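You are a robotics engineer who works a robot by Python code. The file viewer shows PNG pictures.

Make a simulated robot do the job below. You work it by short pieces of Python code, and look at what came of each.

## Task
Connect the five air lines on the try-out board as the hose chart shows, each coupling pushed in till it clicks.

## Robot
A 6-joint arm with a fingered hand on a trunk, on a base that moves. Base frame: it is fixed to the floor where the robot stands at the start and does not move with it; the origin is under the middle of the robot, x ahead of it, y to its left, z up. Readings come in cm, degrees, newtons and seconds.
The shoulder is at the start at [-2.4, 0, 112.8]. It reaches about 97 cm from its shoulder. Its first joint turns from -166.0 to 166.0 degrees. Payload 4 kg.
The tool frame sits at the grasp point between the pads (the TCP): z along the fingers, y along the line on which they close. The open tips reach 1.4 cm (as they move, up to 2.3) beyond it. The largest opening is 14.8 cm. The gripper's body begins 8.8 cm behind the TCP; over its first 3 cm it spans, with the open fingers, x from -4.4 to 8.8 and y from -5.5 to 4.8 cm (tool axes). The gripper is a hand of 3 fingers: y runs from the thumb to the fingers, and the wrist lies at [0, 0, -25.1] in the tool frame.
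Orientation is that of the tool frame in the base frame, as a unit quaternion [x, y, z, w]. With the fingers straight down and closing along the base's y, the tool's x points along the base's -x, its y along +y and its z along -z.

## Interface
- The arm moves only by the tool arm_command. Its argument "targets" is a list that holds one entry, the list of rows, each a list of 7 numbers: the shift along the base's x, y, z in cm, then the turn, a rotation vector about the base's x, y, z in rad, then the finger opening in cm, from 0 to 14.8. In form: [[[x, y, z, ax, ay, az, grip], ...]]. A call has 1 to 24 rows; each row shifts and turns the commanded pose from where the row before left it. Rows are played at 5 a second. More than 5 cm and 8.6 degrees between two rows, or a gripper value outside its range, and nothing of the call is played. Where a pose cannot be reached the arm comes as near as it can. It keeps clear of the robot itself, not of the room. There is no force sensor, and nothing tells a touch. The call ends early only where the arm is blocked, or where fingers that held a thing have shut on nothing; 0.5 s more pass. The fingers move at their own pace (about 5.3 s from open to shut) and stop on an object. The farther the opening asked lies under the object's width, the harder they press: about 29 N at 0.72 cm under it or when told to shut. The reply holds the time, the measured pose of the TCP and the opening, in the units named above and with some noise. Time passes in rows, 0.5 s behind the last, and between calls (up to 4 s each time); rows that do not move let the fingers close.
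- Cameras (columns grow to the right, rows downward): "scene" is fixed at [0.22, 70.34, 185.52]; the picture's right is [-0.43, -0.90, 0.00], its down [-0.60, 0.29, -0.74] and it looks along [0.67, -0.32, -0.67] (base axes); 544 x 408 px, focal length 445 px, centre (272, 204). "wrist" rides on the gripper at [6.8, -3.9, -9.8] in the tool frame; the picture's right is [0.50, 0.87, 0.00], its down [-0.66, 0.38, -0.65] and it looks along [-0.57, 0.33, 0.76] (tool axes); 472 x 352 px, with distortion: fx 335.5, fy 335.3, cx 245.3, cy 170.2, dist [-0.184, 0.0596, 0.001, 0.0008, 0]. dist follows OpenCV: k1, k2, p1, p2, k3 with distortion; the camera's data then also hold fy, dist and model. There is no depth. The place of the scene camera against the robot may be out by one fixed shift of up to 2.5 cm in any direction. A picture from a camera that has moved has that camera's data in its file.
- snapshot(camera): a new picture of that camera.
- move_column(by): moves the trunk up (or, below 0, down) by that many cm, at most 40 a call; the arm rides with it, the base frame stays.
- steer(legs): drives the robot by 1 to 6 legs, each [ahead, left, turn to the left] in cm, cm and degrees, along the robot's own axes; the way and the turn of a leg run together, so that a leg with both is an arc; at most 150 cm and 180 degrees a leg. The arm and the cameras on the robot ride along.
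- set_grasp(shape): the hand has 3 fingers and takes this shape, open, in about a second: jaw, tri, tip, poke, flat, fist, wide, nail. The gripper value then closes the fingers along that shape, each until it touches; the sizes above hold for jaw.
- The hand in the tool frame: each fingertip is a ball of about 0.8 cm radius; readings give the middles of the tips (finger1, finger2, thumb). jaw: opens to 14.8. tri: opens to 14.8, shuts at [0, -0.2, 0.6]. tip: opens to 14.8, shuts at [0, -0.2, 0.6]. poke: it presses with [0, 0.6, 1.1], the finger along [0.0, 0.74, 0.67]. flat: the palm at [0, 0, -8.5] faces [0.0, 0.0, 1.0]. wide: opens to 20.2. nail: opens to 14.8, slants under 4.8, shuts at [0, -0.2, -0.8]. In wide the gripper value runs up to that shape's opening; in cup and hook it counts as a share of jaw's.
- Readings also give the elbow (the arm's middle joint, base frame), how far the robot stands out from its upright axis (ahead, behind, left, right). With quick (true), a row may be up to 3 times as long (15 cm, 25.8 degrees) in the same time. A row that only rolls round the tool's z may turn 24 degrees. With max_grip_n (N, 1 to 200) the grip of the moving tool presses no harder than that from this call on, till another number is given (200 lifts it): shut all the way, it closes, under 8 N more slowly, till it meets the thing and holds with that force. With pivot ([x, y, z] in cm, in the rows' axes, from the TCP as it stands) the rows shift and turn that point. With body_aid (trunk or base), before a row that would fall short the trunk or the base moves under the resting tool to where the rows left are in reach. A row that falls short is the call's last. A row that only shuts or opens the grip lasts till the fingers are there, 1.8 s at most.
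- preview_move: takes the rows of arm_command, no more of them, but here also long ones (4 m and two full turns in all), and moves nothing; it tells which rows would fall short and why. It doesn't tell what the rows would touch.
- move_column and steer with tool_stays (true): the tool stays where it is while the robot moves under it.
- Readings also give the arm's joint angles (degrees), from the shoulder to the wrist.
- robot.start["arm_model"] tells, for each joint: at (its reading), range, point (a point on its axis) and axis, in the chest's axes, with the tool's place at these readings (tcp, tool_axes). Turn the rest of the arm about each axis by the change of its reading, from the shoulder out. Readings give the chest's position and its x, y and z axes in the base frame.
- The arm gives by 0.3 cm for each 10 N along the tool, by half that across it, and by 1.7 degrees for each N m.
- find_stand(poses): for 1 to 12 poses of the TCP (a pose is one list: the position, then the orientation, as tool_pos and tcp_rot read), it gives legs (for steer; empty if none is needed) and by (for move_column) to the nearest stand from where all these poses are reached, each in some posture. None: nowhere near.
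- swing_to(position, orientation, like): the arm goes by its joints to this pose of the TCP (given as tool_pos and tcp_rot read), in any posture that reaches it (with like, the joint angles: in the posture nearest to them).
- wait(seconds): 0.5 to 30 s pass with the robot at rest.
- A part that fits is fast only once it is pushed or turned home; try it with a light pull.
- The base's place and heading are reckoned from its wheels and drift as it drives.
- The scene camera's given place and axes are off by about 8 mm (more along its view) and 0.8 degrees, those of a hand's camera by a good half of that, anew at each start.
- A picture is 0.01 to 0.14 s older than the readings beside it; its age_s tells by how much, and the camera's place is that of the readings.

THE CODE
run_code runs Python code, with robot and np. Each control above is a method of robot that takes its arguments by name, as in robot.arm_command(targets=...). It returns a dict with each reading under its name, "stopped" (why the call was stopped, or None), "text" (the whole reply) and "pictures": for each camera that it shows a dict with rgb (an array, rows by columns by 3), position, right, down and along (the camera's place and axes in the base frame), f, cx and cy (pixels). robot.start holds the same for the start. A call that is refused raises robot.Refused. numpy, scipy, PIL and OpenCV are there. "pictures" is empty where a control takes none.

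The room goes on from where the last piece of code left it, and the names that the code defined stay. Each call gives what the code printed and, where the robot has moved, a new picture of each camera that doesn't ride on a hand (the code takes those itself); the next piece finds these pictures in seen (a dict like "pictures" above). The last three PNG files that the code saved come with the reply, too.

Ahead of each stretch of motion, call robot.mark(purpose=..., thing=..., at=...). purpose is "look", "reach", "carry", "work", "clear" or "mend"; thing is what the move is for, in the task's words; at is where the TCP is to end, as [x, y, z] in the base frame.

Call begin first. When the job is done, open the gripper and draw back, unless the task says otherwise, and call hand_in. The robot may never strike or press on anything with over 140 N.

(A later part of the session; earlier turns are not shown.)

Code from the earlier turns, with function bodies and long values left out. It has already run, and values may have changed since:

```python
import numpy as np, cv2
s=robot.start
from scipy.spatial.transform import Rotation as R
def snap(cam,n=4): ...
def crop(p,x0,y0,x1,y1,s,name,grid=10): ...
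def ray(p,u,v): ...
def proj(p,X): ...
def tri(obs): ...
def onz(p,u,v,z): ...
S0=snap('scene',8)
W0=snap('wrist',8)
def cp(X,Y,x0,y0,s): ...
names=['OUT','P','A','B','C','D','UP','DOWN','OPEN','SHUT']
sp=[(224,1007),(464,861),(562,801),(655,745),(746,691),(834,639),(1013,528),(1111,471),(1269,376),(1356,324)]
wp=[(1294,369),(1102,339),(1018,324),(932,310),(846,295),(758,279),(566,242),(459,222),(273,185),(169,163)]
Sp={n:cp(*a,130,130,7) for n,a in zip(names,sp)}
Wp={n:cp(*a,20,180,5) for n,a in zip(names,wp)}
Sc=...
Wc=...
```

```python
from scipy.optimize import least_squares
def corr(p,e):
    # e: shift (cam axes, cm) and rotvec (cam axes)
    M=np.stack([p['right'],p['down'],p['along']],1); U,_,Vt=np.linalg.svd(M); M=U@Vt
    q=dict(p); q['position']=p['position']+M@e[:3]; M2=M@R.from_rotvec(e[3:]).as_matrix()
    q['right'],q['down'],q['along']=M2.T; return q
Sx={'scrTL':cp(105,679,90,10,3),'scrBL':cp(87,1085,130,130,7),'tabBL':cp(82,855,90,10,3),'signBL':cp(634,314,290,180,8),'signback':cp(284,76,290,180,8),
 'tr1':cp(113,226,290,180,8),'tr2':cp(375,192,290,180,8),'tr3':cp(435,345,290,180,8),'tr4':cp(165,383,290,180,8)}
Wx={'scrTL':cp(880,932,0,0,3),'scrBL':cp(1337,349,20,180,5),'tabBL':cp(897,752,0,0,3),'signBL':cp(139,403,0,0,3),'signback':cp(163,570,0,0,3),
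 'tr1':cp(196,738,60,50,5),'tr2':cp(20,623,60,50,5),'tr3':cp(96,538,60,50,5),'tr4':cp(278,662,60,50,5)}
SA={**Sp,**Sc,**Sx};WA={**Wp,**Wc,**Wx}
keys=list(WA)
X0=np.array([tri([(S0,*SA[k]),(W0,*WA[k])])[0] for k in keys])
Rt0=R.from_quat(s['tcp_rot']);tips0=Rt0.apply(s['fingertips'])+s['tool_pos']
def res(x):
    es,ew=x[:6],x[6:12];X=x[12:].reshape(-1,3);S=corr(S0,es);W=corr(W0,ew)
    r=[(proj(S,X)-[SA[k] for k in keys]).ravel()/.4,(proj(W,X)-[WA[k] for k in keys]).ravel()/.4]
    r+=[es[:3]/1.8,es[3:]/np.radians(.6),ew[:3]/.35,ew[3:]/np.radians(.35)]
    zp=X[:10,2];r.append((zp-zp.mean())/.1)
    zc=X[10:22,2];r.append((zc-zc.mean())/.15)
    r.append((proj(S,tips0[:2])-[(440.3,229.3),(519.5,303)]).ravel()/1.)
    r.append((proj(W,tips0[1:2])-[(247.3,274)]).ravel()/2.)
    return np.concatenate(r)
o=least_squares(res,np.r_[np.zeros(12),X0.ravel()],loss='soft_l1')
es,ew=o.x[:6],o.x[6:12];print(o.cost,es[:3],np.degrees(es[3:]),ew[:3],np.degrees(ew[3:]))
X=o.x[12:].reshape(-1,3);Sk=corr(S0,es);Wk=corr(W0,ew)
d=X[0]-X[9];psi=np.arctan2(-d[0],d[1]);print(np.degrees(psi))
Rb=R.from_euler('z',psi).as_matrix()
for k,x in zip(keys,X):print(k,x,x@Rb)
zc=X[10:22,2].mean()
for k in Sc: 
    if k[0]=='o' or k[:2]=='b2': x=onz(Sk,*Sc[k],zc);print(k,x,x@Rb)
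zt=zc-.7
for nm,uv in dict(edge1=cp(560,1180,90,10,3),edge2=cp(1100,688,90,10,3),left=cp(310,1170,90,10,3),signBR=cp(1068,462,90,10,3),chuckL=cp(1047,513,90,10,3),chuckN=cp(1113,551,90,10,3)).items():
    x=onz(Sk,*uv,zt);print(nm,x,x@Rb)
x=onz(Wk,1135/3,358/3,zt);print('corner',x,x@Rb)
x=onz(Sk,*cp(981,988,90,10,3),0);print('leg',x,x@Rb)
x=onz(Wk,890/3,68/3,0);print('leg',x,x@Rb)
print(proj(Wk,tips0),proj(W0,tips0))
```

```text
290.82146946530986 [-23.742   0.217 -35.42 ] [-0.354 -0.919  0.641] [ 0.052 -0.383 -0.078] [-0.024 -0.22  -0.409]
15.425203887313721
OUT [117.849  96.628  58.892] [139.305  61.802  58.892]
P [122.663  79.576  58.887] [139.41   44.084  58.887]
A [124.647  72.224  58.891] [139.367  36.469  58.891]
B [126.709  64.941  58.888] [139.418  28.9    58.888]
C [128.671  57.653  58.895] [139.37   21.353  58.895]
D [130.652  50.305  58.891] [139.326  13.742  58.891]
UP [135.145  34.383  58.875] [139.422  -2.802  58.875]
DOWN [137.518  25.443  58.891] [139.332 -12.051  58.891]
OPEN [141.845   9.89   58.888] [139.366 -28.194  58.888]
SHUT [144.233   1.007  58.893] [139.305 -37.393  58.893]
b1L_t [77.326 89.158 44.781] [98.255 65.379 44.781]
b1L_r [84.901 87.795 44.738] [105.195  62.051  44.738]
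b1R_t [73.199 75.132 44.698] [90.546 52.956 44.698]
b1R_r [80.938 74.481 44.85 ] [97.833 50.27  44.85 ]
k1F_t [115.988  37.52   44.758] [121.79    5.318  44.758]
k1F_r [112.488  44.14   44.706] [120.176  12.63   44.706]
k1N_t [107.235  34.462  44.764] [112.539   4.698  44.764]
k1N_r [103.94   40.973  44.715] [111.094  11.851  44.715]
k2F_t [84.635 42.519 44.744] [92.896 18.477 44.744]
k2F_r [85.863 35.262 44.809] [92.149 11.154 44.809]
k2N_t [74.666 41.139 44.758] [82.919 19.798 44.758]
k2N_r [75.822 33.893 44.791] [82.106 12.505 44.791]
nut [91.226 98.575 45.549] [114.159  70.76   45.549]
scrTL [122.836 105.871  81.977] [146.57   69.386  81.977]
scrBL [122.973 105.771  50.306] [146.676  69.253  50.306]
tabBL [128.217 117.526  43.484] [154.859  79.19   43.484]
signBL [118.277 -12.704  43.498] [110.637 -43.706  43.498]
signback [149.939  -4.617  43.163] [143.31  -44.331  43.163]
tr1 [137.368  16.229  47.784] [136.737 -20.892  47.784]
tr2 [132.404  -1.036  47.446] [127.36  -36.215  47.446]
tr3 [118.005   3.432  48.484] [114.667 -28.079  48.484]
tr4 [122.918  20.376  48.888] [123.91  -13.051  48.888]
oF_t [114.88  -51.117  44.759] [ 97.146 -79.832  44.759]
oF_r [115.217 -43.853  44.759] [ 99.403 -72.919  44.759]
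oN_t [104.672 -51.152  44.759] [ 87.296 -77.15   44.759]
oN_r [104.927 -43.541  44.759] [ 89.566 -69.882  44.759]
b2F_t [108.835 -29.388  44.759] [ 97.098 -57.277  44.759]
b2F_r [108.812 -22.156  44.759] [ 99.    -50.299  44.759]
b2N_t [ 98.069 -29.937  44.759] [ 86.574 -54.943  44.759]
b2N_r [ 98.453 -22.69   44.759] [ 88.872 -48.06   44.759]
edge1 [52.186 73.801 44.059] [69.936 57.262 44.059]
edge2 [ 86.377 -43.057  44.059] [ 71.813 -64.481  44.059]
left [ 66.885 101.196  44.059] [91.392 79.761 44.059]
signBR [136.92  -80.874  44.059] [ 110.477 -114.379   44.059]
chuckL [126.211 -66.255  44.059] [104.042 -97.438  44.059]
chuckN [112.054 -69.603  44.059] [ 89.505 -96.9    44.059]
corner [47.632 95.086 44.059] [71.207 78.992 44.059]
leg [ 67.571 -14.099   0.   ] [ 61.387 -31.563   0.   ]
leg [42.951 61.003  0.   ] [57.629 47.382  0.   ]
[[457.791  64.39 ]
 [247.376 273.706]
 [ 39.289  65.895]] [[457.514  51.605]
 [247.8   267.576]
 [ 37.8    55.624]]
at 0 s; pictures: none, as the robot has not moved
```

```python
wt=np.array([.4 if i<10 else (.6 if i<25 else 2.) for i in range(len(keys))])[:,None]
def res(x):
    es,ew=x[:6],x[6:12];X=x[12:].reshape(-1,3);S=corr(S0,es);W=corr(W0,ew)
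    r=[((proj(S,X)-[SA[k] for k in keys])/wt).ravel(),((proj(W,X)-[WA[k] for k in keys])/wt).ravel()]
    r+=[es[:3]/1.8,es[3:]/np.radians(.6),ew[:3]/.35,ew[3:]/np.radians(.35)]
    zp=X[:10,2];r.append((zp-zp.mean())/.1)
    zc=X[10:22,2];r.append((zc-zc.mean())/.15)
    r.append((proj(S,tips0[:2])-[(519.5,303),(440.3,229.3)]).ravel()/1.)
    r.append((proj(W,tips0[1:2])-[(247.3,274)]).ravel()/2.)
    return np.concatenate(r)
o=least_squares(res,np.r_[np.zeros(12),X0.ravel()])
es,ew=o.x[:6],o.x[6:12];print(o.cost,es[:3],np.degrees(es[3:]),ew[:3],np.degrees(ew[3:]),o.fun[-6:])
X=o.x[12:].reshape(-1,3);Sk=corr(S0,es);Wk=corr(W0,ew)
d=X[0]-X[9];psi=np.arctan2(-d[0],d[1]);print(np.degrees(psi))
Rb=R.from_euler('z',psi).as_matrix()
M0=dict(zip(keys,X))
for k,x in zip(keys,X):print(k,x,x@Rb)
zc=X[10:22,2].mean()
for k in Sc: 
    if k[0]=='o' or k[:2]=='b2': x=onz(Sk,*Sc[k],zc);M0[k]=x;print(k,x,x@Rb)
zt=zc-.7
for nm,uv in dict(edge1=cp(560,1180,90,10,3),edge2=cp(1100,688,90,10,3),left=cp(310,1170,90,10,3),signBR=cp(1068,462,90,10,3),chuckL=cp(1047,513,90,10,3),chuckN=cp(1113,551,90,10,3)).items():
    x=onz(Sk,*uv,zt);print(nm,x,x@Rb)
x=onz(Wk,1135/3,358/3,zt);print('corner',x,x@Rb)
x=onz(Sk,*cp(981,988,90,10,3),0);print('leg',x,x@Rb)
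x=onz(Wk,890/3,68/3,0);print('leg',x,x@Rb)
print(proj(Wk,tips0),proj(W0,tips0))
```

```text
7.842300978031899 [-0.922  0.943  0.981] [-0.899 -0.162  0.534] [ 0.031 -0.197  0.396] [-0.022 -0.107 -0.199] [-0.386 -0.317  0.086  0.132  0.123 -0.476]
15.033385117738105
OUT [76.898 66.153 94.56 ] [91.425 43.943 94.56 ]
P [79.696 56.049 94.544] [91.506 33.459 94.544]
A [80.843 51.69  94.547] [91.484 28.952 94.547]
B [82.037 47.374 94.541] [91.517 24.474 94.541]
C [83.163 43.056 94.551] [91.485 20.011 94.551]
D [84.308 38.703 94.546] [91.461 15.51  94.546]
UP [86.906 29.271 94.52 ] [91.524  5.728 94.52 ]
DOWN [88.256 23.989 94.553] [91.457  0.276 94.553]
OPEN [90.737 14.797 94.554] [91.47  -9.245 94.554]
SHUT [92.099  9.554 94.566] [ 91.425 -14.661  94.566]
b1L_t [52.982 61.859 86.197] [67.214 46.    86.197]
b1L_r [57.445 61.026 86.169] [71.308 44.037 86.169]
b1R_t [50.519 53.549 86.126] [62.679 38.613 86.126]
b1R_r [55.048 53.148 86.253] [66.95  37.05  86.253]
k1F_t [75.593 31.159 86.195] [81.088 10.485 86.195]
k1F_r [73.574 35.086 86.148] [80.157 14.801 86.148]
k1N_t [70.44  29.363 86.197] [75.645 10.087 86.197]
k1N_r [68.533 33.223 86.154] [74.805 14.31  86.154]
k2F_t [57.161 34.166 86.168] [64.067 18.17  86.168]
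k2F_r [57.848 29.863 86.229] [63.614 13.836 86.229]
k2N_t [51.276 33.369 86.179] [58.176 18.927 86.179]
k2N_r [51.931 29.068 86.212] [57.693 14.603 86.212]
nut [61.178 67.383 86.692] [76.562 49.208 86.692]
scrTL [ 79.961  71.643 108.209] [ 95.807  48.451 108.209]
scrBL [79.776 71.485 89.605] [95.588 48.346 89.605]
tabBL [82.751 78.349 85.677] [100.241  54.203  85.677]
signBL [76.408  1.659 85.894] [ 74.223 -18.216  85.894]
signback [94.939  6.383 85.664] [ 93.345 -18.461  85.664]
tr1 [87.914 18.584 88.162] [89.726 -4.855 88.162]
tr2 [84.885  8.44  88.049] [ 84.169 -13.867  88.049]
tr3 [76.504 11.07  88.581] [76.757 -9.152 88.581]
tr4 [79.464 21.069 88.656] [82.21  -0.263 88.656]
oF_t [ 74.685 -21.534  86.186] [ 66.543 -40.169  86.186]
oF_r [ 74.901 -17.205  86.186] [ 67.875 -36.044  86.186]
oN_t [ 68.685 -21.578  86.186] [ 60.738 -38.656  86.186]
oN_r [ 68.857 -17.04   86.186] [ 62.081 -34.317  86.186]
b2F_t [71.193 -8.6   86.186] [ 66.526 -26.772  86.186]
b2F_r [71.2   -4.295 86.186] [ 67.649 -22.616  86.186]
b2N_t [64.863 -8.942 86.186] [ 60.323 -25.46   86.186]
b2N_r [65.11  -4.623 86.186] [ 61.683 -21.353  86.186]
edge1 [38.267 52.795 85.486] [50.651 41.062 85.486]
edge2 [ 58.095 -17.043  85.486] [ 51.686 -31.528  85.486]
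left [47.062 69.037 85.486] [63.358 54.467 85.486]
signBR [ 87.783 -39.526  85.486] [ 74.526 -60.942  85.486]
chuckL [ 81.523 -30.823  85.486] [ 70.738 -50.914  85.486]
chuckN [ 73.178 -32.869  85.486] [ 62.148 -50.725  85.486]
corner [35.421 65.614 85.486] [51.228 54.181 85.486]
leg [ 68.517 -33.505   0.   ] [ 57.481 -50.13    0.   ]
leg [43.094 61.622  0.   ] [57.603 48.335  0.   ]
[[465.466  53.88 ]
 [247.547 273.048]
 [ 30.701  56.852]] [[457.514  51.605]
 [247.8   267.576]
 [ 37.8    55.624]]
at 0 s; pictures: none, as the robot has not moved
```

```python
am=s['arm_model'];AT=np.array(am['at']);RNG=np.array(am['range']);PT=np.array(am['point']);AX=np.array(am['axis'])
JI=[0,1,3,4,5,6]
TA=np.array(am['tool_axes']).T;U_,_,V_=np.linalg.svd(TA);TA=U_@V_
def fk(q):
    Rm=np.eye(3);t=np.zeros(3);pts=[]
    for j,qq in zip(JI,q):
        Rj=R.from_rotvec(AX[j]/np.linalg.norm(AX[j])*np.radians(qq-AT[j])).as_matrix()
        pts.append(Rm@PT[j]+t)
        t=t+Rm@(PT[j]-Rj@PT[j]);Rm=Rm@Rj
    return Rm@np.array(am['tcp'])+t,Rm@TA,np.array(pts)
def ik(p,Rm,q0,cpos,cax,bounded=True):
    pc=cax@(p-cpos);Rc=cax@Rm
    def f(q):
        a,b,_=fk(q);return np.r_[a-pc,20*R.from_matrix(b@Rc.T).as_rotvec()]
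    lo,hi=RNG[JI].T
    o=least_squares(f,np.clip(q0,lo+.01,hi-.01),bounds=(lo,hi)) if bounded else least_squares(f,q0,method='lm')
    return o.x,np.linalg.norm(o.fun)
UT=np.array([-np.sqrt(3)/2,.5,0]);ZT=np.array([0,0,1.])
def gframe(th):
    th=np.radians(th);a=np.cos(th)*UT+np.sin(th)*ZT;up=np.sin(th)*UT-np.cos(th)*ZT
    return np.stack([a,np.cross(up,a),up],1)   # columns: coupling axis,left,up in tool frame
def toolR(head,th,roll=0,pitch=0):
    return R.from_euler('ZYX',[head,pitch,roll],degrees=True).as_matrix()@gframe(th).T
cax0=np.array(s['chest axes']);cp0=np.array(s['chest position'])
def evalstand(n,t,hd,th=33):
    Rz=R.from_euler('z',hd,degrees=True).as_matrix();base=Rb@[n,t,0]
    cpos=base+Rz@cp0;cax=cax0@Rz.T
    print('base',base)
    for k in names:
        q,e=ik(M0[k]-Rb[:,0]*2,toolR(15,th,-25 if k=='SHUT' else 0),[0,20,80,0,60,-60],cpos,cax);print(k,q.round(0),round(e,2))
    for k in['b1L','b1R','k1F','k1N','k2F','k2N','oF','oN','b2F','b2N']:
        d=M0[k+'_t']-M0[k+'_r'];h=np.degrees(np.arctan2(d[1],d[0]))
        out=[]
        for j6 in(-150,0,150):
            q,e=ik(M0[k+'_r'],toolR(h,th),[0,20,80,0,60,j6],cpos,cax)
            out.append((round(e,2),tuple(q.round(0).tolist())))
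        print(k,round(h),sorted(set(out))[:2])
evalstand(22,12,15)
evalstand(22,25,15)
```

```text
base [18.134 17.296  0.   ]
OUT [-30.  50.  66. -36.  34.  -5.] 0.0
P [-21.  42.  80. -36.  24. -10.] 0.0
A [-17.  40.  84. -34.  20. -15.] 0.0
B [-13.  39.  87. -29.  17. -22.] 0.0
C [ -8.  37.  89. -22.  15. -32.] 0.0
D [ -4.  37.  90. -11.  13. -47.] 0.0
UP [  6.  37.  89.  18.  14. -82.] 0.0
DOWN [ 12.  38.  87.  28.  16. -96.] 0.0
OPEN [  21.   42.   80.   36.   23. -110.] 0.0
SHUT [ 18.  42.  84. -47.  11. -41.] 0.0
b1L 169 [(np.float64(0.0), (-22.0, 66.0, 46.0, 21.0, 85.0, 162.0)), (np.float64(6.2), (-24.0, 87.0, 2.0, 22.0, 110.0, -172.0))]
b1R 175 [(np.float64(0.0), (-19.0, 55.0, 69.0, 18.0, 76.0, 150.0)), (np.float64(10.82), (-28.0, 51.0, 73.0, 3.0, 70.0, -172.0))]
k1F -63 [(np.float64(0.0), (-16.0, 50.0, 80.0, -45.0, 55.0, 64.0))]
k1N -64 [(np.float64(0.0), (-17.0, 44.0, 93.0, -48.0, 50.0, 72.0))]
k2F 99 [(np.float64(0.0), (15.0, 35.0, 117.0, 56.0, 43.0, 151.0)), (np.float64(6.02), (8.0, 33.0, 110.0, 32.0, 42.0, -172.0))]
k2N 99 [(np.float64(0.0), (16.0, 31.0, 128.0, 63.0, 39.0, 141.0)), (np.float64(6.91), (6.0, 28.0, 121.0, 32.0, 36.0, -172.0))]
oF -93 [(np.float64(0.0), (34.0, 55.0, 70.0, -40.0, 46.0, 43.0)), (np.float64(13.31), (44.0, 47.0, 87.0, -164.0, -18.0, -172.0))]
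oN -92 [(np.float64(0.0), (35.0, 48.0, 87.0, -48.0, 38.0, 50.0)), (np.float64(13.14), (45.0, 42.0, 101.0, -164.0, -8.0, -172.0))]
b2F -90 [(np.float64(0.0), (22.0, 46.0, 91.0, -47.0, 43.0, 60.0)), (np.float64(12.34), (35.0, 38.0, 107.0, -164.0, -8.0, -172.0))]
b2N -93 [(np.float64(0.0), (24.0, 41.0, 103.0, -52.0, 39.0, 69.0)), (np.float64(11.69), (36.0, 34.0, 118.0, -164.0, -1.0, -172.0))]
base [14.763 29.851  0.   ]
OUT [-19.  41.  82. -35.  21. -12.] 0.0
P [ -9.  38.  89. -23.  15. -31.] 0.0
A [ -4.  37.  90. -12.  13. -45.] 0.0
B [  0.  37.  90.   1.  13. -62.] 0.0
C [  5.  37.  90.  14.  13. -78.] 0.0
D [ 10.  38.  88.  25.  15. -91.] 0.0
UP [  19.   41.   82.   35.   22. -108.] 0.0
DOWN [  24.   44.   76.   37.   26. -112.] 0.0
OPEN [  32.   52.   62.   35.   36. -115.] 0.0
SHUT [ 29.  50.  68.  -0.  15. -95.] 0.0
b1L 169 [(np.float64(0.0), (-12.0, 58.0, 63.0, 18.0, 80.0, 150.0)), (np.float64(11.34), (-20.0, 54.0, 66.0, 4.0, 74.0, -172.0))]
b1R 175 [(np.float64(0.0), (-7.0, 50.0, 78.0, 14.0, 74.0, 140.0)), (np.float64(13.27), (-20.0, 41.0, 94.0, -10.0, 54.0, -172.0))]
k1F -63 [(np.float64(0.0), (-3.0, 47.0, 86.0, -49.0, 46.0, 58.0)), (np.float64(0.0), (-3.0, 47.0, 86.0, 131.0, -46.0, -122.0))]
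k1N -64 [(np.float64(0.0), (-3.0, 42.0, 99.0, -55.0, 42.0, 67.0))]
k2F 99 [(np.float64(0.0), (30.0, 40.0, 106.0, 44.0, 52.0, 151.0)), (np.float64(7.7), (21.0, 38.0, 101.0, 23.0, 51.0, -172.0))]
k2N 99 [(np.float64(0.0), (33.0, 36.0, 117.0, 47.0, 48.0, 143.0)), (np.float64(8.62), (21.0, 32.0, 113.0, 21.0, 44.0, -172.0))]
oF -93 [(np.float64(0.0), (42.0, 73.0, 33.0, -30.0, 58.0, 20.0)), (np.float64(14.57), (52.0, 63.0, 54.0, -164.0, -37.0, -172.0))]
oN -92 [(np.float64(0.0), (45.0, 60.0, 62.0, -36.0, 43.0, 28.0)), (np.float64(14.67), (53.0, 54.0, 75.0, -164.0, -23.0, -172.0))]
b2F -90 [(np.float64(0.0), (34.0, 54.0, 74.0, -42.0, 43.0, 42.0)), (np.float64(13.55), (44.0, 47.0, 89.0, -164.0, -16.0, -172.0))]
b2N -93 [(np.float64(0.0), (36.0, 48.0, 88.0, -47.0, 38.0, 51.0)), (np.float64(13.01), (46.0, 42.0, 101.0, -164.0, -9.0, -172.0))]
at 0 s; pictures: none, as the robot has not moved
```

```python
def evalstand(n,t,hd,th=33,dz=0):
    Rz=R.from_euler('z',hd,degrees=True).as_matrix();base=Rb@[n,t,0]
    cpos=base+Rz@cp0+[0,0,dz];cax=cax0@Rz.T
    print('base',n,t,dz,th)
    for k in ['OUT','B','UP','OPEN','SHUT']:
        q,e=ik(M0[k]-Rb[:,0]*2,toolR(15,th,-25 if k=='SHUT' else 0),[0,20,80,0,60,-60],cpos,cax);print(k,q.round(0),round(e,2))
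    for k in['b1L','k1F','k2F','k2N','oN','b2N']:
        d=M0[k+'_t']-M0[k+'_r'];h=np.degrees(np.arctan2(d[1],d[0]))
        q,e=ik(M0[k+'_r'],toolR(h,th),[0,20,80,0,60,-62-h+15],cpos,cax,False)
        print(k,round(h),q.round(0),round(e,2))
for a in [(20,12,15,32,-15),(20,2,15,32,-15),(20,8,15,32,-22)]: evalstand(*a)
# finger 2 joints
u=Rt0.apply(UT);v=np.cross(u,[0,0,1]);v*=np.sign(v@(Sk['position']-s['tool_pos']))
for nm,uv,off in [('dip',cp(155,745,420,100,6),.85),('pip',cp(241,667,420,100,6),.85),('base',cp(420,563,420,100,6),0),('tip',(440.3,229.3),0)]:
    o_,d_=ray(Sk,*uv);x=o_+d_*((np.array(s['tool_pos'])+v*off-o_)@v)/(d_@v);x=x-s['tool_pos'];print(nm,x@u,-x[2])
```

```text
base 20 12 -15 32
OUT [-30.  46.  48. -23.  54. -22.] 0.0
B [-13.  31.  73. -13.  38. -40.] 0.0
UP [  6.  29.  76.   7.  36. -71.] 0.0
OPEN [ 21.  36.  65.  19.  43. -91.] 0.0
SHUT [ 18.  34.  71. -18.  31. -72.] 0.0
b1L 169 [ -22.   60.   32.   21.  102. -191.] 0.0
k1F -63 [-15.  39.  73. -37.  68.  50.] 0.0
k2F 99 [  15.   18.  111.   41.   57. -186.] 0.0
k2N 99 [  16.   11.  123.   43.   54. -191.] 0.0
oN -92 [ 36.  36.  81. -34.  51.  32.] 0.0
b2N -93 [ 24.  26.  97. -37.  53.  49.] 0.0
base 20 2 -15 32
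OUT [-37.  64.  12. -24.  69. -22.] 1.1
B [-22.  37.  64. -20.  44. -28.] 0.0
UP [ -4.  29.  76.  -4.  35. -53.] 0.0
OPEN [ 11.  31.  74.  12.  37. -78.] 0.0
SHUT [  8.  30.  77. -31.  32. -53.] 0.0
b1L 169 [ -29.   70.   12.   24.  105. -180.] 2.05
k1F -63 [-24.  45.  62. -35.  77.  54.] 0.0
k2F 99 [   2.   16.  114.   45.   49. -178.] 0.0
k2N 99 [   1.    9.  126.   48.   45. -182.] 0.0
oN -92 [ 27.  28.  94. -37.  52.  44.] 0.0
b2N -93 [ 13.  22. 104. -37.  56.  59.] 0.0
base 20 8 -22 32
OUT [-33.  58.  12. -21.  76. -28.] 0.38
B [-17.  31.  62. -14.  50. -38.] 0.0
UP [  2.  26.  69.   2.  45. -63.] 0.0
OPEN [ 17.  31.  61.  14.  50. -83.] 0.0
SHUT [ 14.  30.  67. -18.  40. -70.] 0.0
b1L 169 [ -26.   64.   12.   24.  114. -181.] 1.15
k1F -63 [-19.  37.  64. -35.  78.  47.] 0.0
k2F 99 [  10.   11.  109.   38.   62. -175.] 0.0
k2N 99 [  10.    3.  120.   40.   59. -178.] 0.0
oN -92 [ 33.  28.  83. -32.  58.  31.] 0.0
b2N -93 [ 20.  19.  97. -34.  61.  46.] 0.0
dip 7.781952465371313 -1.540184173417316
pip 6.639293997746032 -4.705831366653513
base 4.112990680226679 -8.46807520808514
tip 8.243195527161964 0.6207458479811123
at 0 s; pictures: none, as the robot has not moved
```

```python
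LOG=[]
def show(r):
    global last
    last=r;LOG.append({k:v for k,v in r.items() if k not in('pictures','text')})
    print('stopped',r['stopped'],'| t',r['clock'],'pos',r['tool_pos'],'rot',r['tcp_rot'],'w',r['width'],'\n tips',r['fingertips'],'q',r['joint angles'])
robot.mark(purpose='reach',thing='black air line, first coupling',at=[69,32,87])
r=robot.move_column(by=-15);show(r);print(r['text'])
W1=snap('wrist',6);W1['read']=LOG[-1];W0['read']={k:v for k,v in s.items() if k not in('pictures','text')}
crop(W1,0,0,472,352,3,'b.png',20)
```

```text
stopped None | t 2.3 pos [23.59, 25.05, 122.38] rot [0.0, 1.0, 0.0, -0.001] w 14.8 
 tips [[7.15, 4.01, 0.62], [-7.09, 4.16, 0.6], [-0.05, -8.18, 0.6]] q [-56.8, -6.5, 0.0, 74.5, -10.1, 105.4, -36.5]
clock: 2.3
tool_pos: [23.59, 25.05, 122.38]
tcp_rot: [0.0, 1.0, 0.0, -0.001]
width: 14.8
shape: jaw
fingertips: [[7.15, 4.01, 0.62], [-7.09, 4.16, 0.6], [-0.05, -8.18, 0.6]]
joint angles: [-56.8, -6.5, 0.0, 74.5, -10.1, 105.4, -36.5]
elbow: [3.72, -0.37, 134.55]
trunk travel left (down, up): [-12.7, 19.0]
robot x, y, heading: [-0.04, 0.03, -0.0]
stands out: [31.8, 31.7, 33.4, 26.0]
chest position: [-6.57, -0.04, 98.42]
chest axes: [[0.9789, 0.0, -0.2044], [0.0, 1.0, 0.0], [0.2044, 0.0, 0.9789]]
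at 2 s; pictures: scene, b.png
```

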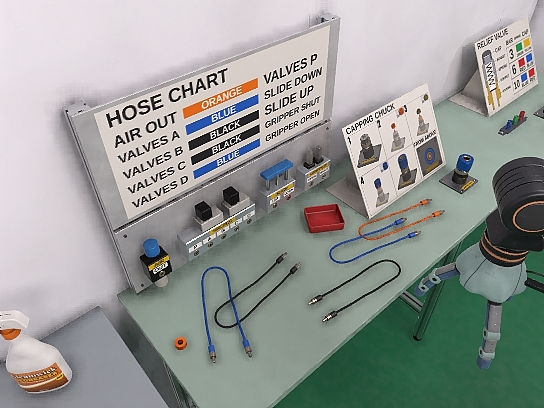

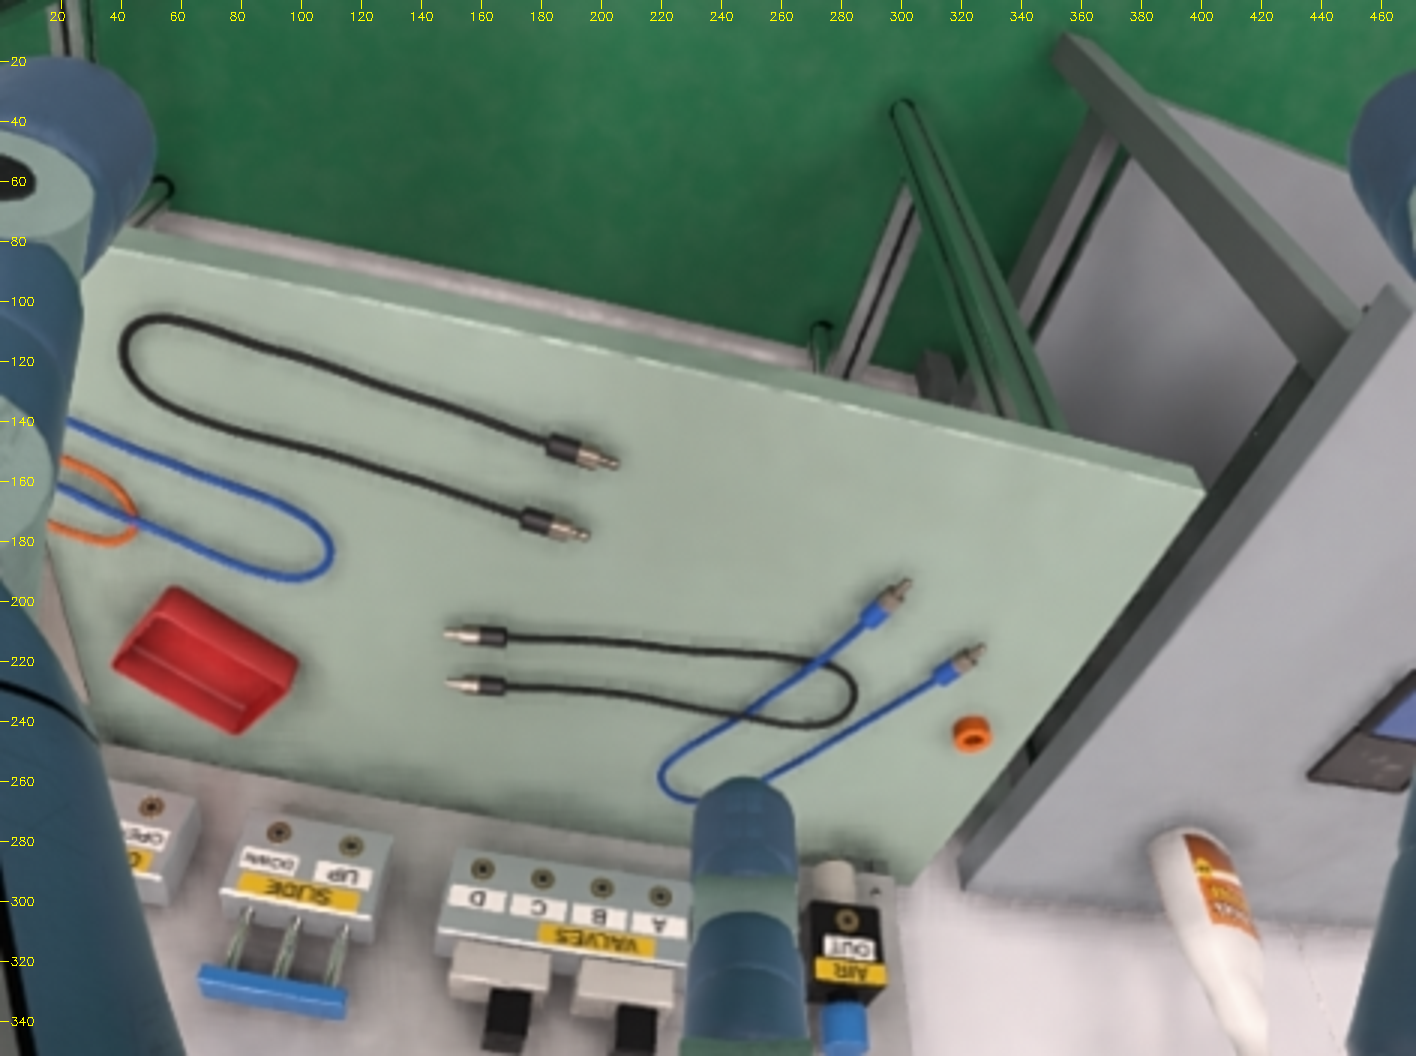

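```python
cax1=np.array(r['chest axes']);cp1=np.array(r['chest position'])
ODD={'f2':UT,'f1':np.array([np.sqrt(3)/2,.5,0]),'th':np.array([0,-1.,0])}
def gframe(th,odd='f2'):
    th=np.radians(th);u=ODD[odd];a=np.cos(th)*u+np.sin(th)*ZT;up=np.sin(th)*u-np.cos(th)*ZT
    return np.stack([a,np.cross(up,a),up],1)
def toolR(head,th,roll=0,pitch=0,odd='f2'):
    return R.from_euler('ZYX',[head,pitch,roll],degrees=True).as_matrix()@gframe(th,odd).T
def evalstand(n,t,hd,th=33,odd='f2',hi=False):
    Rz=R.from_euler('z',hd,degrees=True).as_matrix();base=Rb@[n,t,0]
    cpos=base+Rz@(cp0 if hi else cp1);cax=(cax0 if hi else cax1)@Rz.T;j={'f2':-62,'f1':58,'th':-182}[odd]
    print('base',n,t,th,odd,hi,base)
    for k in ['OUT','B','UP','OPEN','SHUT']:
        q,e=ik(M0[k]-Rb[:,0]*2.5+[0,0,1.3],toolR(15,th,-25 if k=='SHUT' else 0,odd=odd),[0,20,80,0,40,j],cpos,cax,False);print(k,q.round(0),round(e,2))
    for k in['b1L','b1R','k1F','k2F','k2N','oN','b2N']:
        d=M0[k+'_t']-M0[k+'_r'];h=np.degrees(np.arctan2(d[1],d[0]))
        q,e=ik(M0[k+'_r']+[0,0,1.3],toolR(h,th,odd=odd),[0,20,80,0,60,j-h+15],cpos,cax,False)
        print(k,round(h),q.round(0),round(e,2))
evalstand(24,14,15,42);evalstand(24,14,15,42,'f1')
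crop(W1,160,135,220,190,16,'a.png')
```

```text
base 24 14 42 f2 False [19.547 19.746  0.   ]
OUT [-32.  29.  74. -46.  37.  -0.] 0.0
B [-13.  17.  92. -30.  20. -24.] 0.0
UP [ 10.  16.  93.  25.  19. -90.] 0.0
OPEN [  26.   24.   82.   44.   31. -116.] 0.0
SHUT [ 23.  23.  86.   7.  12. -97.] 0.0
b1L 169 [ -20.   53.   39.   26.  106. -193.] 0.0
b1R 175 [ -16.   41.   64.   21.   99. -206.] 0.0
k1F -63 [-18.  32.  82. -49.  70.  60.] 0.0
k2F 99 [  23.   14.  114.   50.   67. -199.] 0.0
k2N 99 [  26.    8.  126.   50.   65. -204.] 0.0
oN -92 [ 36.  30.  87. -46.  49.  43.] 0.0
b2N -93 [ 24.  21. 102. -49.  53.  58.] 0.0
base 24 14 42 f1 False [19.547 19.746  0.   ]
OUT [-32.  29.  74. -46.  37. 120.] 0.0
B [-13.  17.  92. -30.  20.  96.] 0.0
UP [10. 16. 93. 25. 19. 30.] 0.0
OPEN [26. 24. 82. 44. 31.  4.] 0.0
SHUT [23. 23. 86.  7. 12. 23.] 0.0
b1L 169 [-20.  53.  39.  26. 106. -73.] 0.0
b1R 175 [-16.  41.  64.  21.  99. -86.] 0.0
k1F -63 [-18.  32.  82. -49.  70. 180.] 0.0
k2F 99 [ 23.  14. 114.  50.  67. -79.] 0.0
k2N 99 [ 26.   8. 126.  50.  65. -84.] 0.0
oN -92 [ 36.  30.  87. -46.  49. 163.] 0.0
b2N -93 [ 24.  21. 102. -49.  53. 178.] 0.0
at 2 s; pictures: a.png
```

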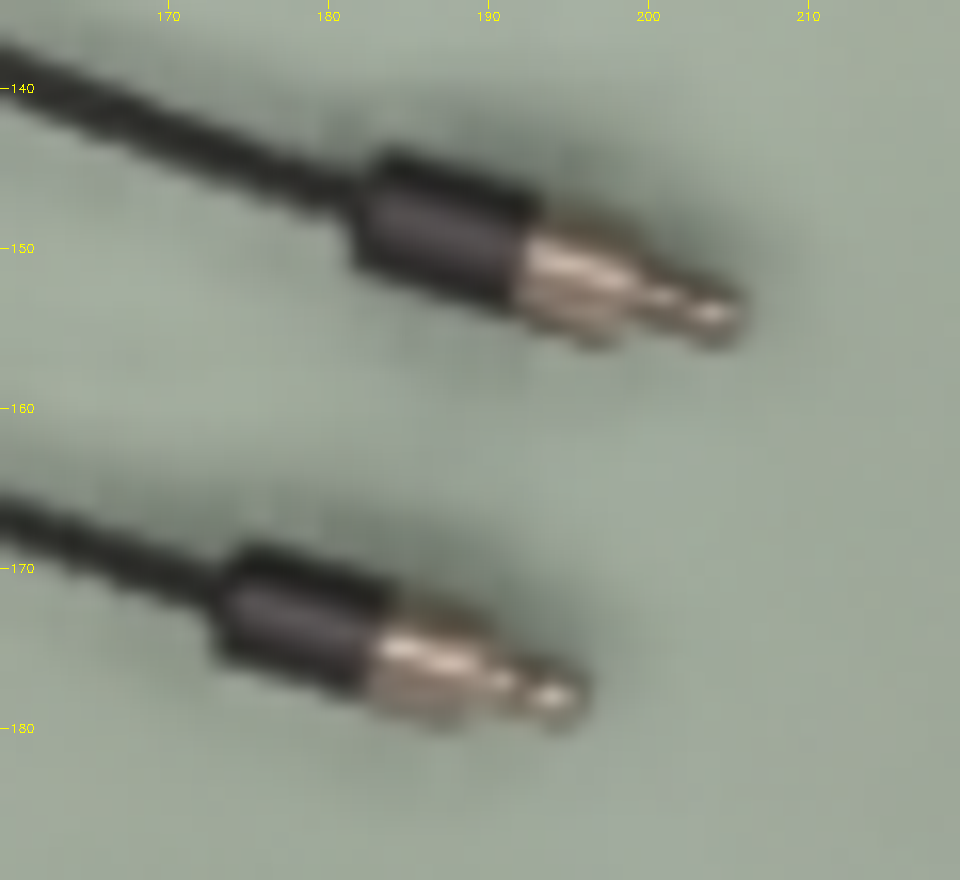

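```python
b=Rb@[22.5,13,0];l=R.from_euler('z',-7.5,degrees=True).apply(b)
S1=snap('scene',4);S1['read']=LOG[-1]
r=robot.steer(legs=[[float(l[0]),float(l[1]),15]]);show(r);print(r['text'])
W2=snap('wrist',6);W2['read']=LOG[-1];S2=snap('scene',4);S2['read']=LOG[-1]
crop(W2,0,0,472,352,3,'b.png',20)
```

```text
stopped None | t 4.6 pos [34.62, 48.93, 122.26] rot [-0.135, 0.991, 0.0, -0.001] w 14.8 
 tips [[7.15, 4.01, 0.62], [-7.09, 4.16, 0.6], [-0.05, -8.18, 0.6]] q [-56.7, -6.5, 0.0, 74.6, -10.1, 105.2, -36.5]
clock: 4.6
tool_pos: [34.62, 48.93, 122.26]
tcp_rot: [-0.135, 0.991, 0.0, -0.001]
width: 14.8
shape: jaw
fingertips: [[7.15, 4.01, 0.62], [-7.09, 4.16, 0.6], [-0.05, -8.18, 0.6]]
joint angles: [-56.7, -6.5, 0.0, 74.6, -10.1, 105.2, -36.5]
elbow: [21.99, 18.68, 134.96]
trunk travel left (down, up): [-12.8, 18.9]
robot x, y, heading: [18.72, 18.07, 15.5]
stands out: [31.9, 31.7, 33.5, 26.0]
chest position: [12.22, 16.44, 98.51]
chest axes: [[0.9433, 0.2614, -0.2046], [-0.2671, 0.9637, -0.0001], [0.1971, 0.0548, 0.9788]]
at 5 s; pictures: scene, b.png
```

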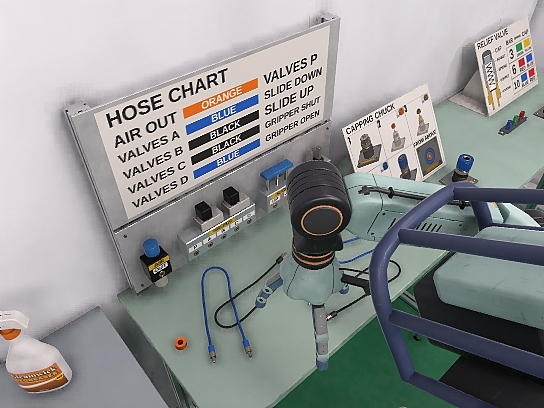

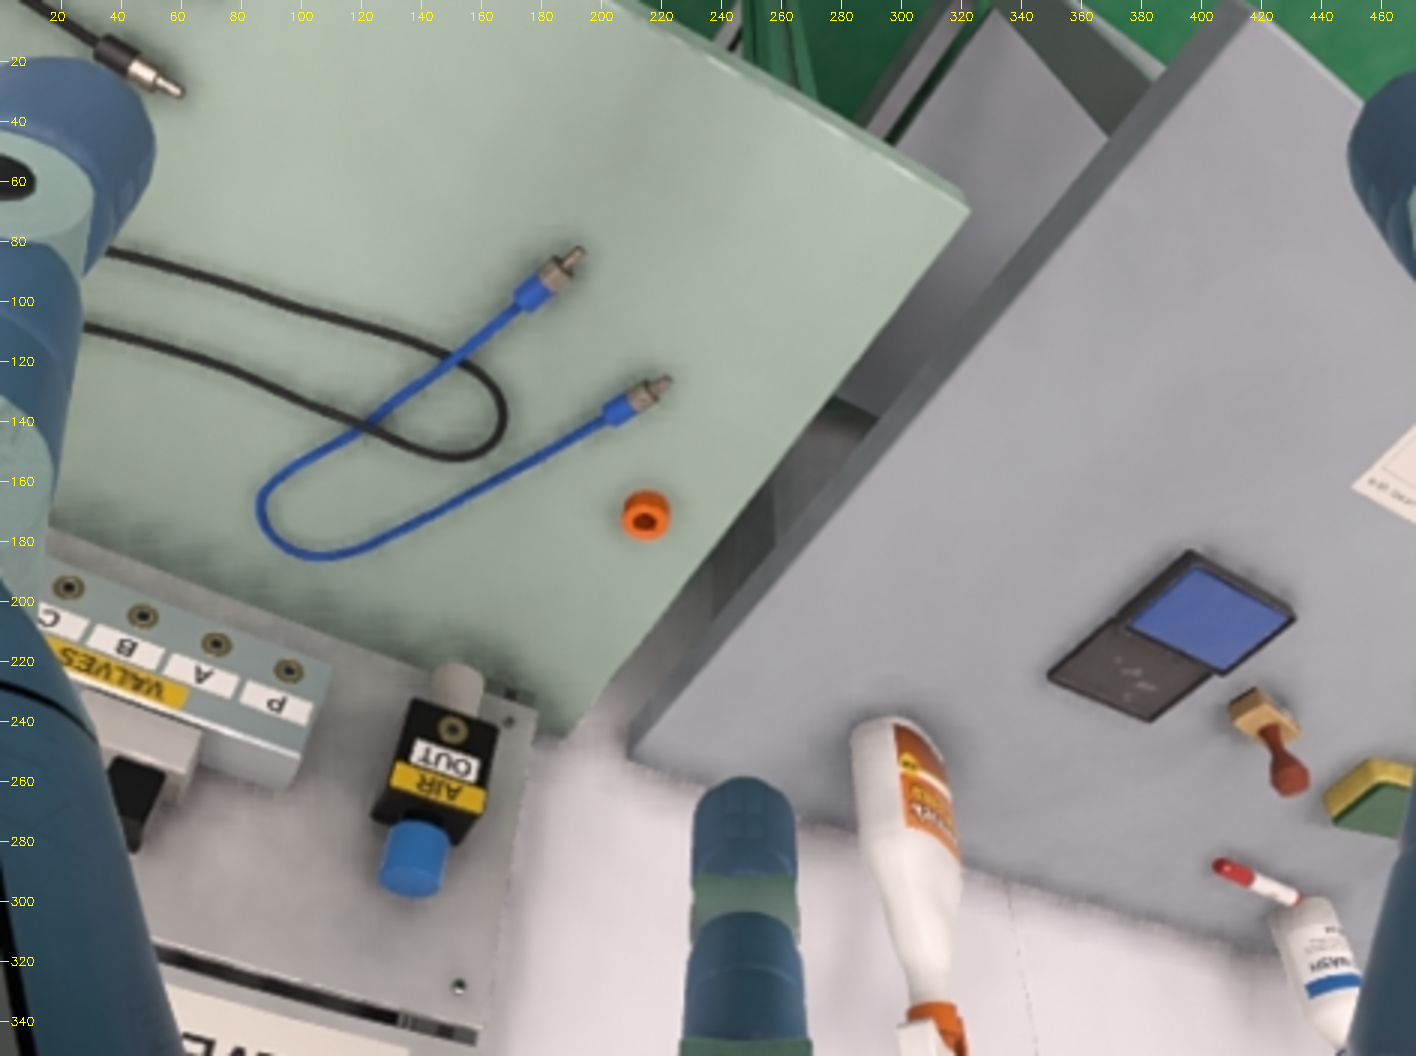

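```python
from scipy.spatial.transform import Slerp, RotationSpline
from scipy.interpolate import PchipInterpolator
CMD={'p':np.array(last['tool_pos'],float),'R':R.from_quat(last['tcp_rot']),'w':14.8}
def B2W(n,t,z): return Rb@np.array([n,t,z],float)
def W2B(x): return np.array(x)@Rb
def plan(wps,vmax=3.5,wmax=6.5,ease=True,nmin=1):
    # wps: list of (pos,Rmatrix,width); smooth path through them
    P=[CMD['p']]+[np.array(w[0],float) for w in wps];Q=R.concatenate([CMD['R']]+[R.from_matrix(w[1]) for w in wps]);G=[CMD['w']]+[w[2] for w in wps]
    d=[max(np.linalg.norm(P[i+1]-P[i])/vmax,np.degrees((Q[i+1]*Q[i].inv()).magnitude())/wmax,abs(G[i+1]-G[i])/.6,.05) for i in range(len(wps))]
    T=np.r_[0,np.cumsum(d)];fp=PchipInterpolator(T,np.array([W2B(x) for x in P]));fq=Slerp(T,Q)
    N=max(nmin,int(np.ceil(T[-1]))+(1 if ease and T[-1]>1.5 else 0))
    while True:
        wgt=np.ones(N)
        if ease and N>=3: wgt[0]=wgt[-1]=.5
        ts=np.clip(np.cumsum(wgt)/wgt.sum()*T[-1],0,T[-1])
        out=[(Rb@fp(t),fq(t),float(np.interp(t,T,G))) for t in ts]
        rows=torows(out)
        if max(np.linalg.norm(x[:3]) for x in rows)<4.9 and max(np.linalg.norm(x[3:6]) for x in rows)<np.radians(8.4): return out
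        N+=1
def torows(poses):
    p,q=CMD['p'],CMD['R'];rows=[]
    for P,Q,g in poses:
        rows.append([*map(float,P-p),*map(float,(Q*q.inv()).as_rotvec()),float(np.clip(g,0,14.8))]);p,q=P,Q
    return rows
def check(poses,every=3):
    q=np.array(last['joint angles'])[JI];cpos=np.array(last['chest position']);cax=np.array(last['chest axes'])
    for i,(P,Q,g) in enumerate(poses):
        q2,e=ik(P,Q.as_matrix(),q,cpos,cax);dq=np.abs(q2-q).max();q=q2
        if i%every==every-1 or i==len(poses)-1 or e>.05 or dq>20:
            print(i,'tcp',W2B(P).round(1),'cam',W2B(P+Q.apply([6.8,-3.9,-9.8])).round(1),'wr',W2B(P+Q.apply([0,0,-25.1])).round(1),'q',q.round(0),'e',round(e,2),'dq',round(dq))
def play(poses,**kw):
    for i in range(0,len(poses),24):
        ch=poses[i:i+24]
        r=robot.arm_command(targets=[torows(ch)],**kw)
        CMD['p'],CMD['R'],CMD['w']=ch[-1]
        show(r)
        print(' err(board)',W2B(np.array(r['tool_pos'])-CMD['p']).round(2),np.degrees(W2B((R.from_quat(r['tcp_rot'])*CMD['R'].inv()).as_rotvec())).round(2))
        if r['stopped']: print(r['text']);raise RuntimeError('stopped')
    return r
V={}
def look(name,n=6,file='w.png',sc=3):
    p=snap('wrist',n);p['read']=LOG[-1];p['cmd']=dict(CMD);V[name]=p
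    if file: crop(p,0,0,472,352,sc,file,20)
    return p
V['w2']=W2
d=M0['k1F_t']-M0['k1F_r'];h=np.degrees(np.arctan2(d[1],d[0]));a=d/np.linalg.norm(d)
pre=M0['k1F_r']-a*1+[0,0,8]
path=plan([(B2W(60,24,108),toolR(5,24),10),(pre,toolR(h,42),4.0)]);check(path,1)
```

```text
0 tcp [ 47.   37.2 121.3] cam [ 39.8  33.5 130.9] wr [ 46.4  37.1 146.4] q [-55.  -8.  78. -11. 102. -36.] e 0.0 dq 4
1 tcp [ 48.6  35.1 119.4] cam [ 40.7  31.9 128.5] wr [ 46.7  34.8 144.4] q [-51. -12.  85. -12.  96. -34.] e 0.0 dq 6
2 tcp [ 50.3  33.  117.5] cam [ 41.7  30.5 126.2] wr [ 47.1  32.8 142.4] q [-47. -14.  90. -14.  90. -33.] e 0.0 dq 6
3 tcp [ 52.   31.  115.6] cam [ 42.7  29.2 123.9] wr [ 47.4  30.9 140.3] q [-43. -16.  95. -15.  84. -31.] e 0.0 dq 6
4 tcp [ 53.7  29.2 113.9] cam [ 43.9  28.1 121.6] wr [ 47.9  29.3 138.3] q [-39. -18. 100. -16.  79. -28.] e 0.0 dq 6
5 tcp [ 55.4  27.5 112.1] cam [ 45.2  27.3 119.3] wr [ 48.4  27.9 136.2] q [-35. -19. 104. -18.  73. -25.] e 0.0 dq 6
6 tcp [ 57.2  26.  110.5] cam [ 46.6  26.6 117.1] wr [ 48.9  26.9 134.2] q [-32. -19. 107. -19.  67. -22.] e 0.0 dq 6
7 tcp [ 58.9  24.7 108.9] cam [ 48.1  26.1 115. ] wr [ 49.5  26.1 132.1] q [-30. -18. 110. -22.  62. -17.] e 0.0 dq 5
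8 tcp [ 60.7  23.6 107.4] cam [ 49.8  26.1 113.1] wr [ 50.5  26.  130.2] q [-28. -17. 111. -25.  58. -10.] e 0.0 dq 6
9 tcp [ 62.5  22.5 106. ] cam [ 51.8  26.3 111.3] wr [ 52.2  26.5 128.5] q [-27. -14. 111. -29.  57.  -3.] e 0.0 dq 8
10 tcp [ 64.3  21.5 104.5] cam [ 53.9  26.5 109.5] wr [ 54.   27.1 126.7] q [-26. -10. 110. -33.  57.   5.] e 0.0 dq 8
11 tcp [ 66.1  20.5 103.1] cam [ 56.2  26.7 107.8] wr [ 56.   27.6 125. ] q [-25.  -7. 109. -37.  57.  13.] e 0.0 dq 8
12 tcp [ 67.9  19.6 101.8] cam [ 58.6  26.9 106.1] wr [ 58.1  28.2 123.2] q [-25.  -3. 107. -40.  58.  20.] e 0.0 dq 7
13 tcp [ 69.7  18.7 100.5] cam [ 61.2  27.1 104.4] wr [ 60.5  28.8 121.5] q [-24.   2. 104. -43.  59.  27.] e 0.0 dq 7
14 tcp [71.5 17.9 99.2] cam [ 63.9  27.2 102.8] wr [ 63.1  29.5 119.8] q [-23.   6. 100. -45.  62.  33.] e 0.0 dq 6
15 tcp [73.4 17.2 98. ] cam [ 66.7  27.4 101.2] wr [ 65.8  30.1 118.2] q [-22.  11.  96. -46.  64.  39.] e 0.0 dq 6
16 tcp [75.2 16.7 96.8] cam [69.7 27.5 99.7] wr [ 68.6  30.7 116.6] q [-21.  16.  91. -47.  67.  44.] e 0.0 dq 5
17 tcp [77.1 16.2 95.7] cam [72.7 27.7 98.2] wr [ 71.6  31.3 115. ] q [-21.  21.  85. -47.  71.  48.] e 0.0 dq 6
18 tcp [79.  15.9 94.6] cam [75.8 27.8 96.8] wr [ 74.8  31.9 113.5] q [-20.  27.  77. -47.  76.  52.] e 0.0 dq 7
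19 tcp [79.9 15.8 94.1] cam [77.4 27.9 96.2] wr [ 76.4  32.2 112.8] q [-20.  30.  73. -47.  78.  53.] e 0.0 dq 4
at 5 s; pictures: none, as the robot has not moved
```

```python
pre=M0['k1F_r']-a*1.5+[0,0,5]
path=plan([(B2W(60,24,108),toolR(5,24),10),(pre,toolR(h,42),4.0)])
robot.mark(purpose='reach',thing='black air line, first coupling',at=[float(x) for x in M0['k1F_r']+[0,0,1.4]])
play(path[:7]);look('w3',file='a.png')
play(path[7:12]);look('w4',file='b.png')
```

```text
stopped None | t 6.5 pos [48.56, 39.79, 110.67] rot [0.143, 0.975, 0.05, 0.162] w 11.44 
 tips [[5.48, 3.18, 0.66], [-5.46, 3.13, 0.59], [0.08, -6.41, 0.57]] q [-32.2, -19.0, 0.0, 106.6, -19.4, 67.5, -22.0]
 err(board) [ 0.03 -0.13 -0.02] [-0.16 -0.14  0.08]
stopped None | t 8.0 pos [58.42, 37.0, 102.35] rot [0.373, 0.891, 0.012, 0.256] w 8.09 
 tips [[4.14, 2.43, 0.51], [-4.23, 2.44, 0.55], [0.0, -4.88, 0.61]] q [-25.4, -6.6, 0.0, 109.8, -37.5, 56.0, 13.9]
 err(board) [-0.02 -0.05 -0.14] [-0.05 -0.22  0.04]
at 8 s; pictures: scene, a.png, b.png
```

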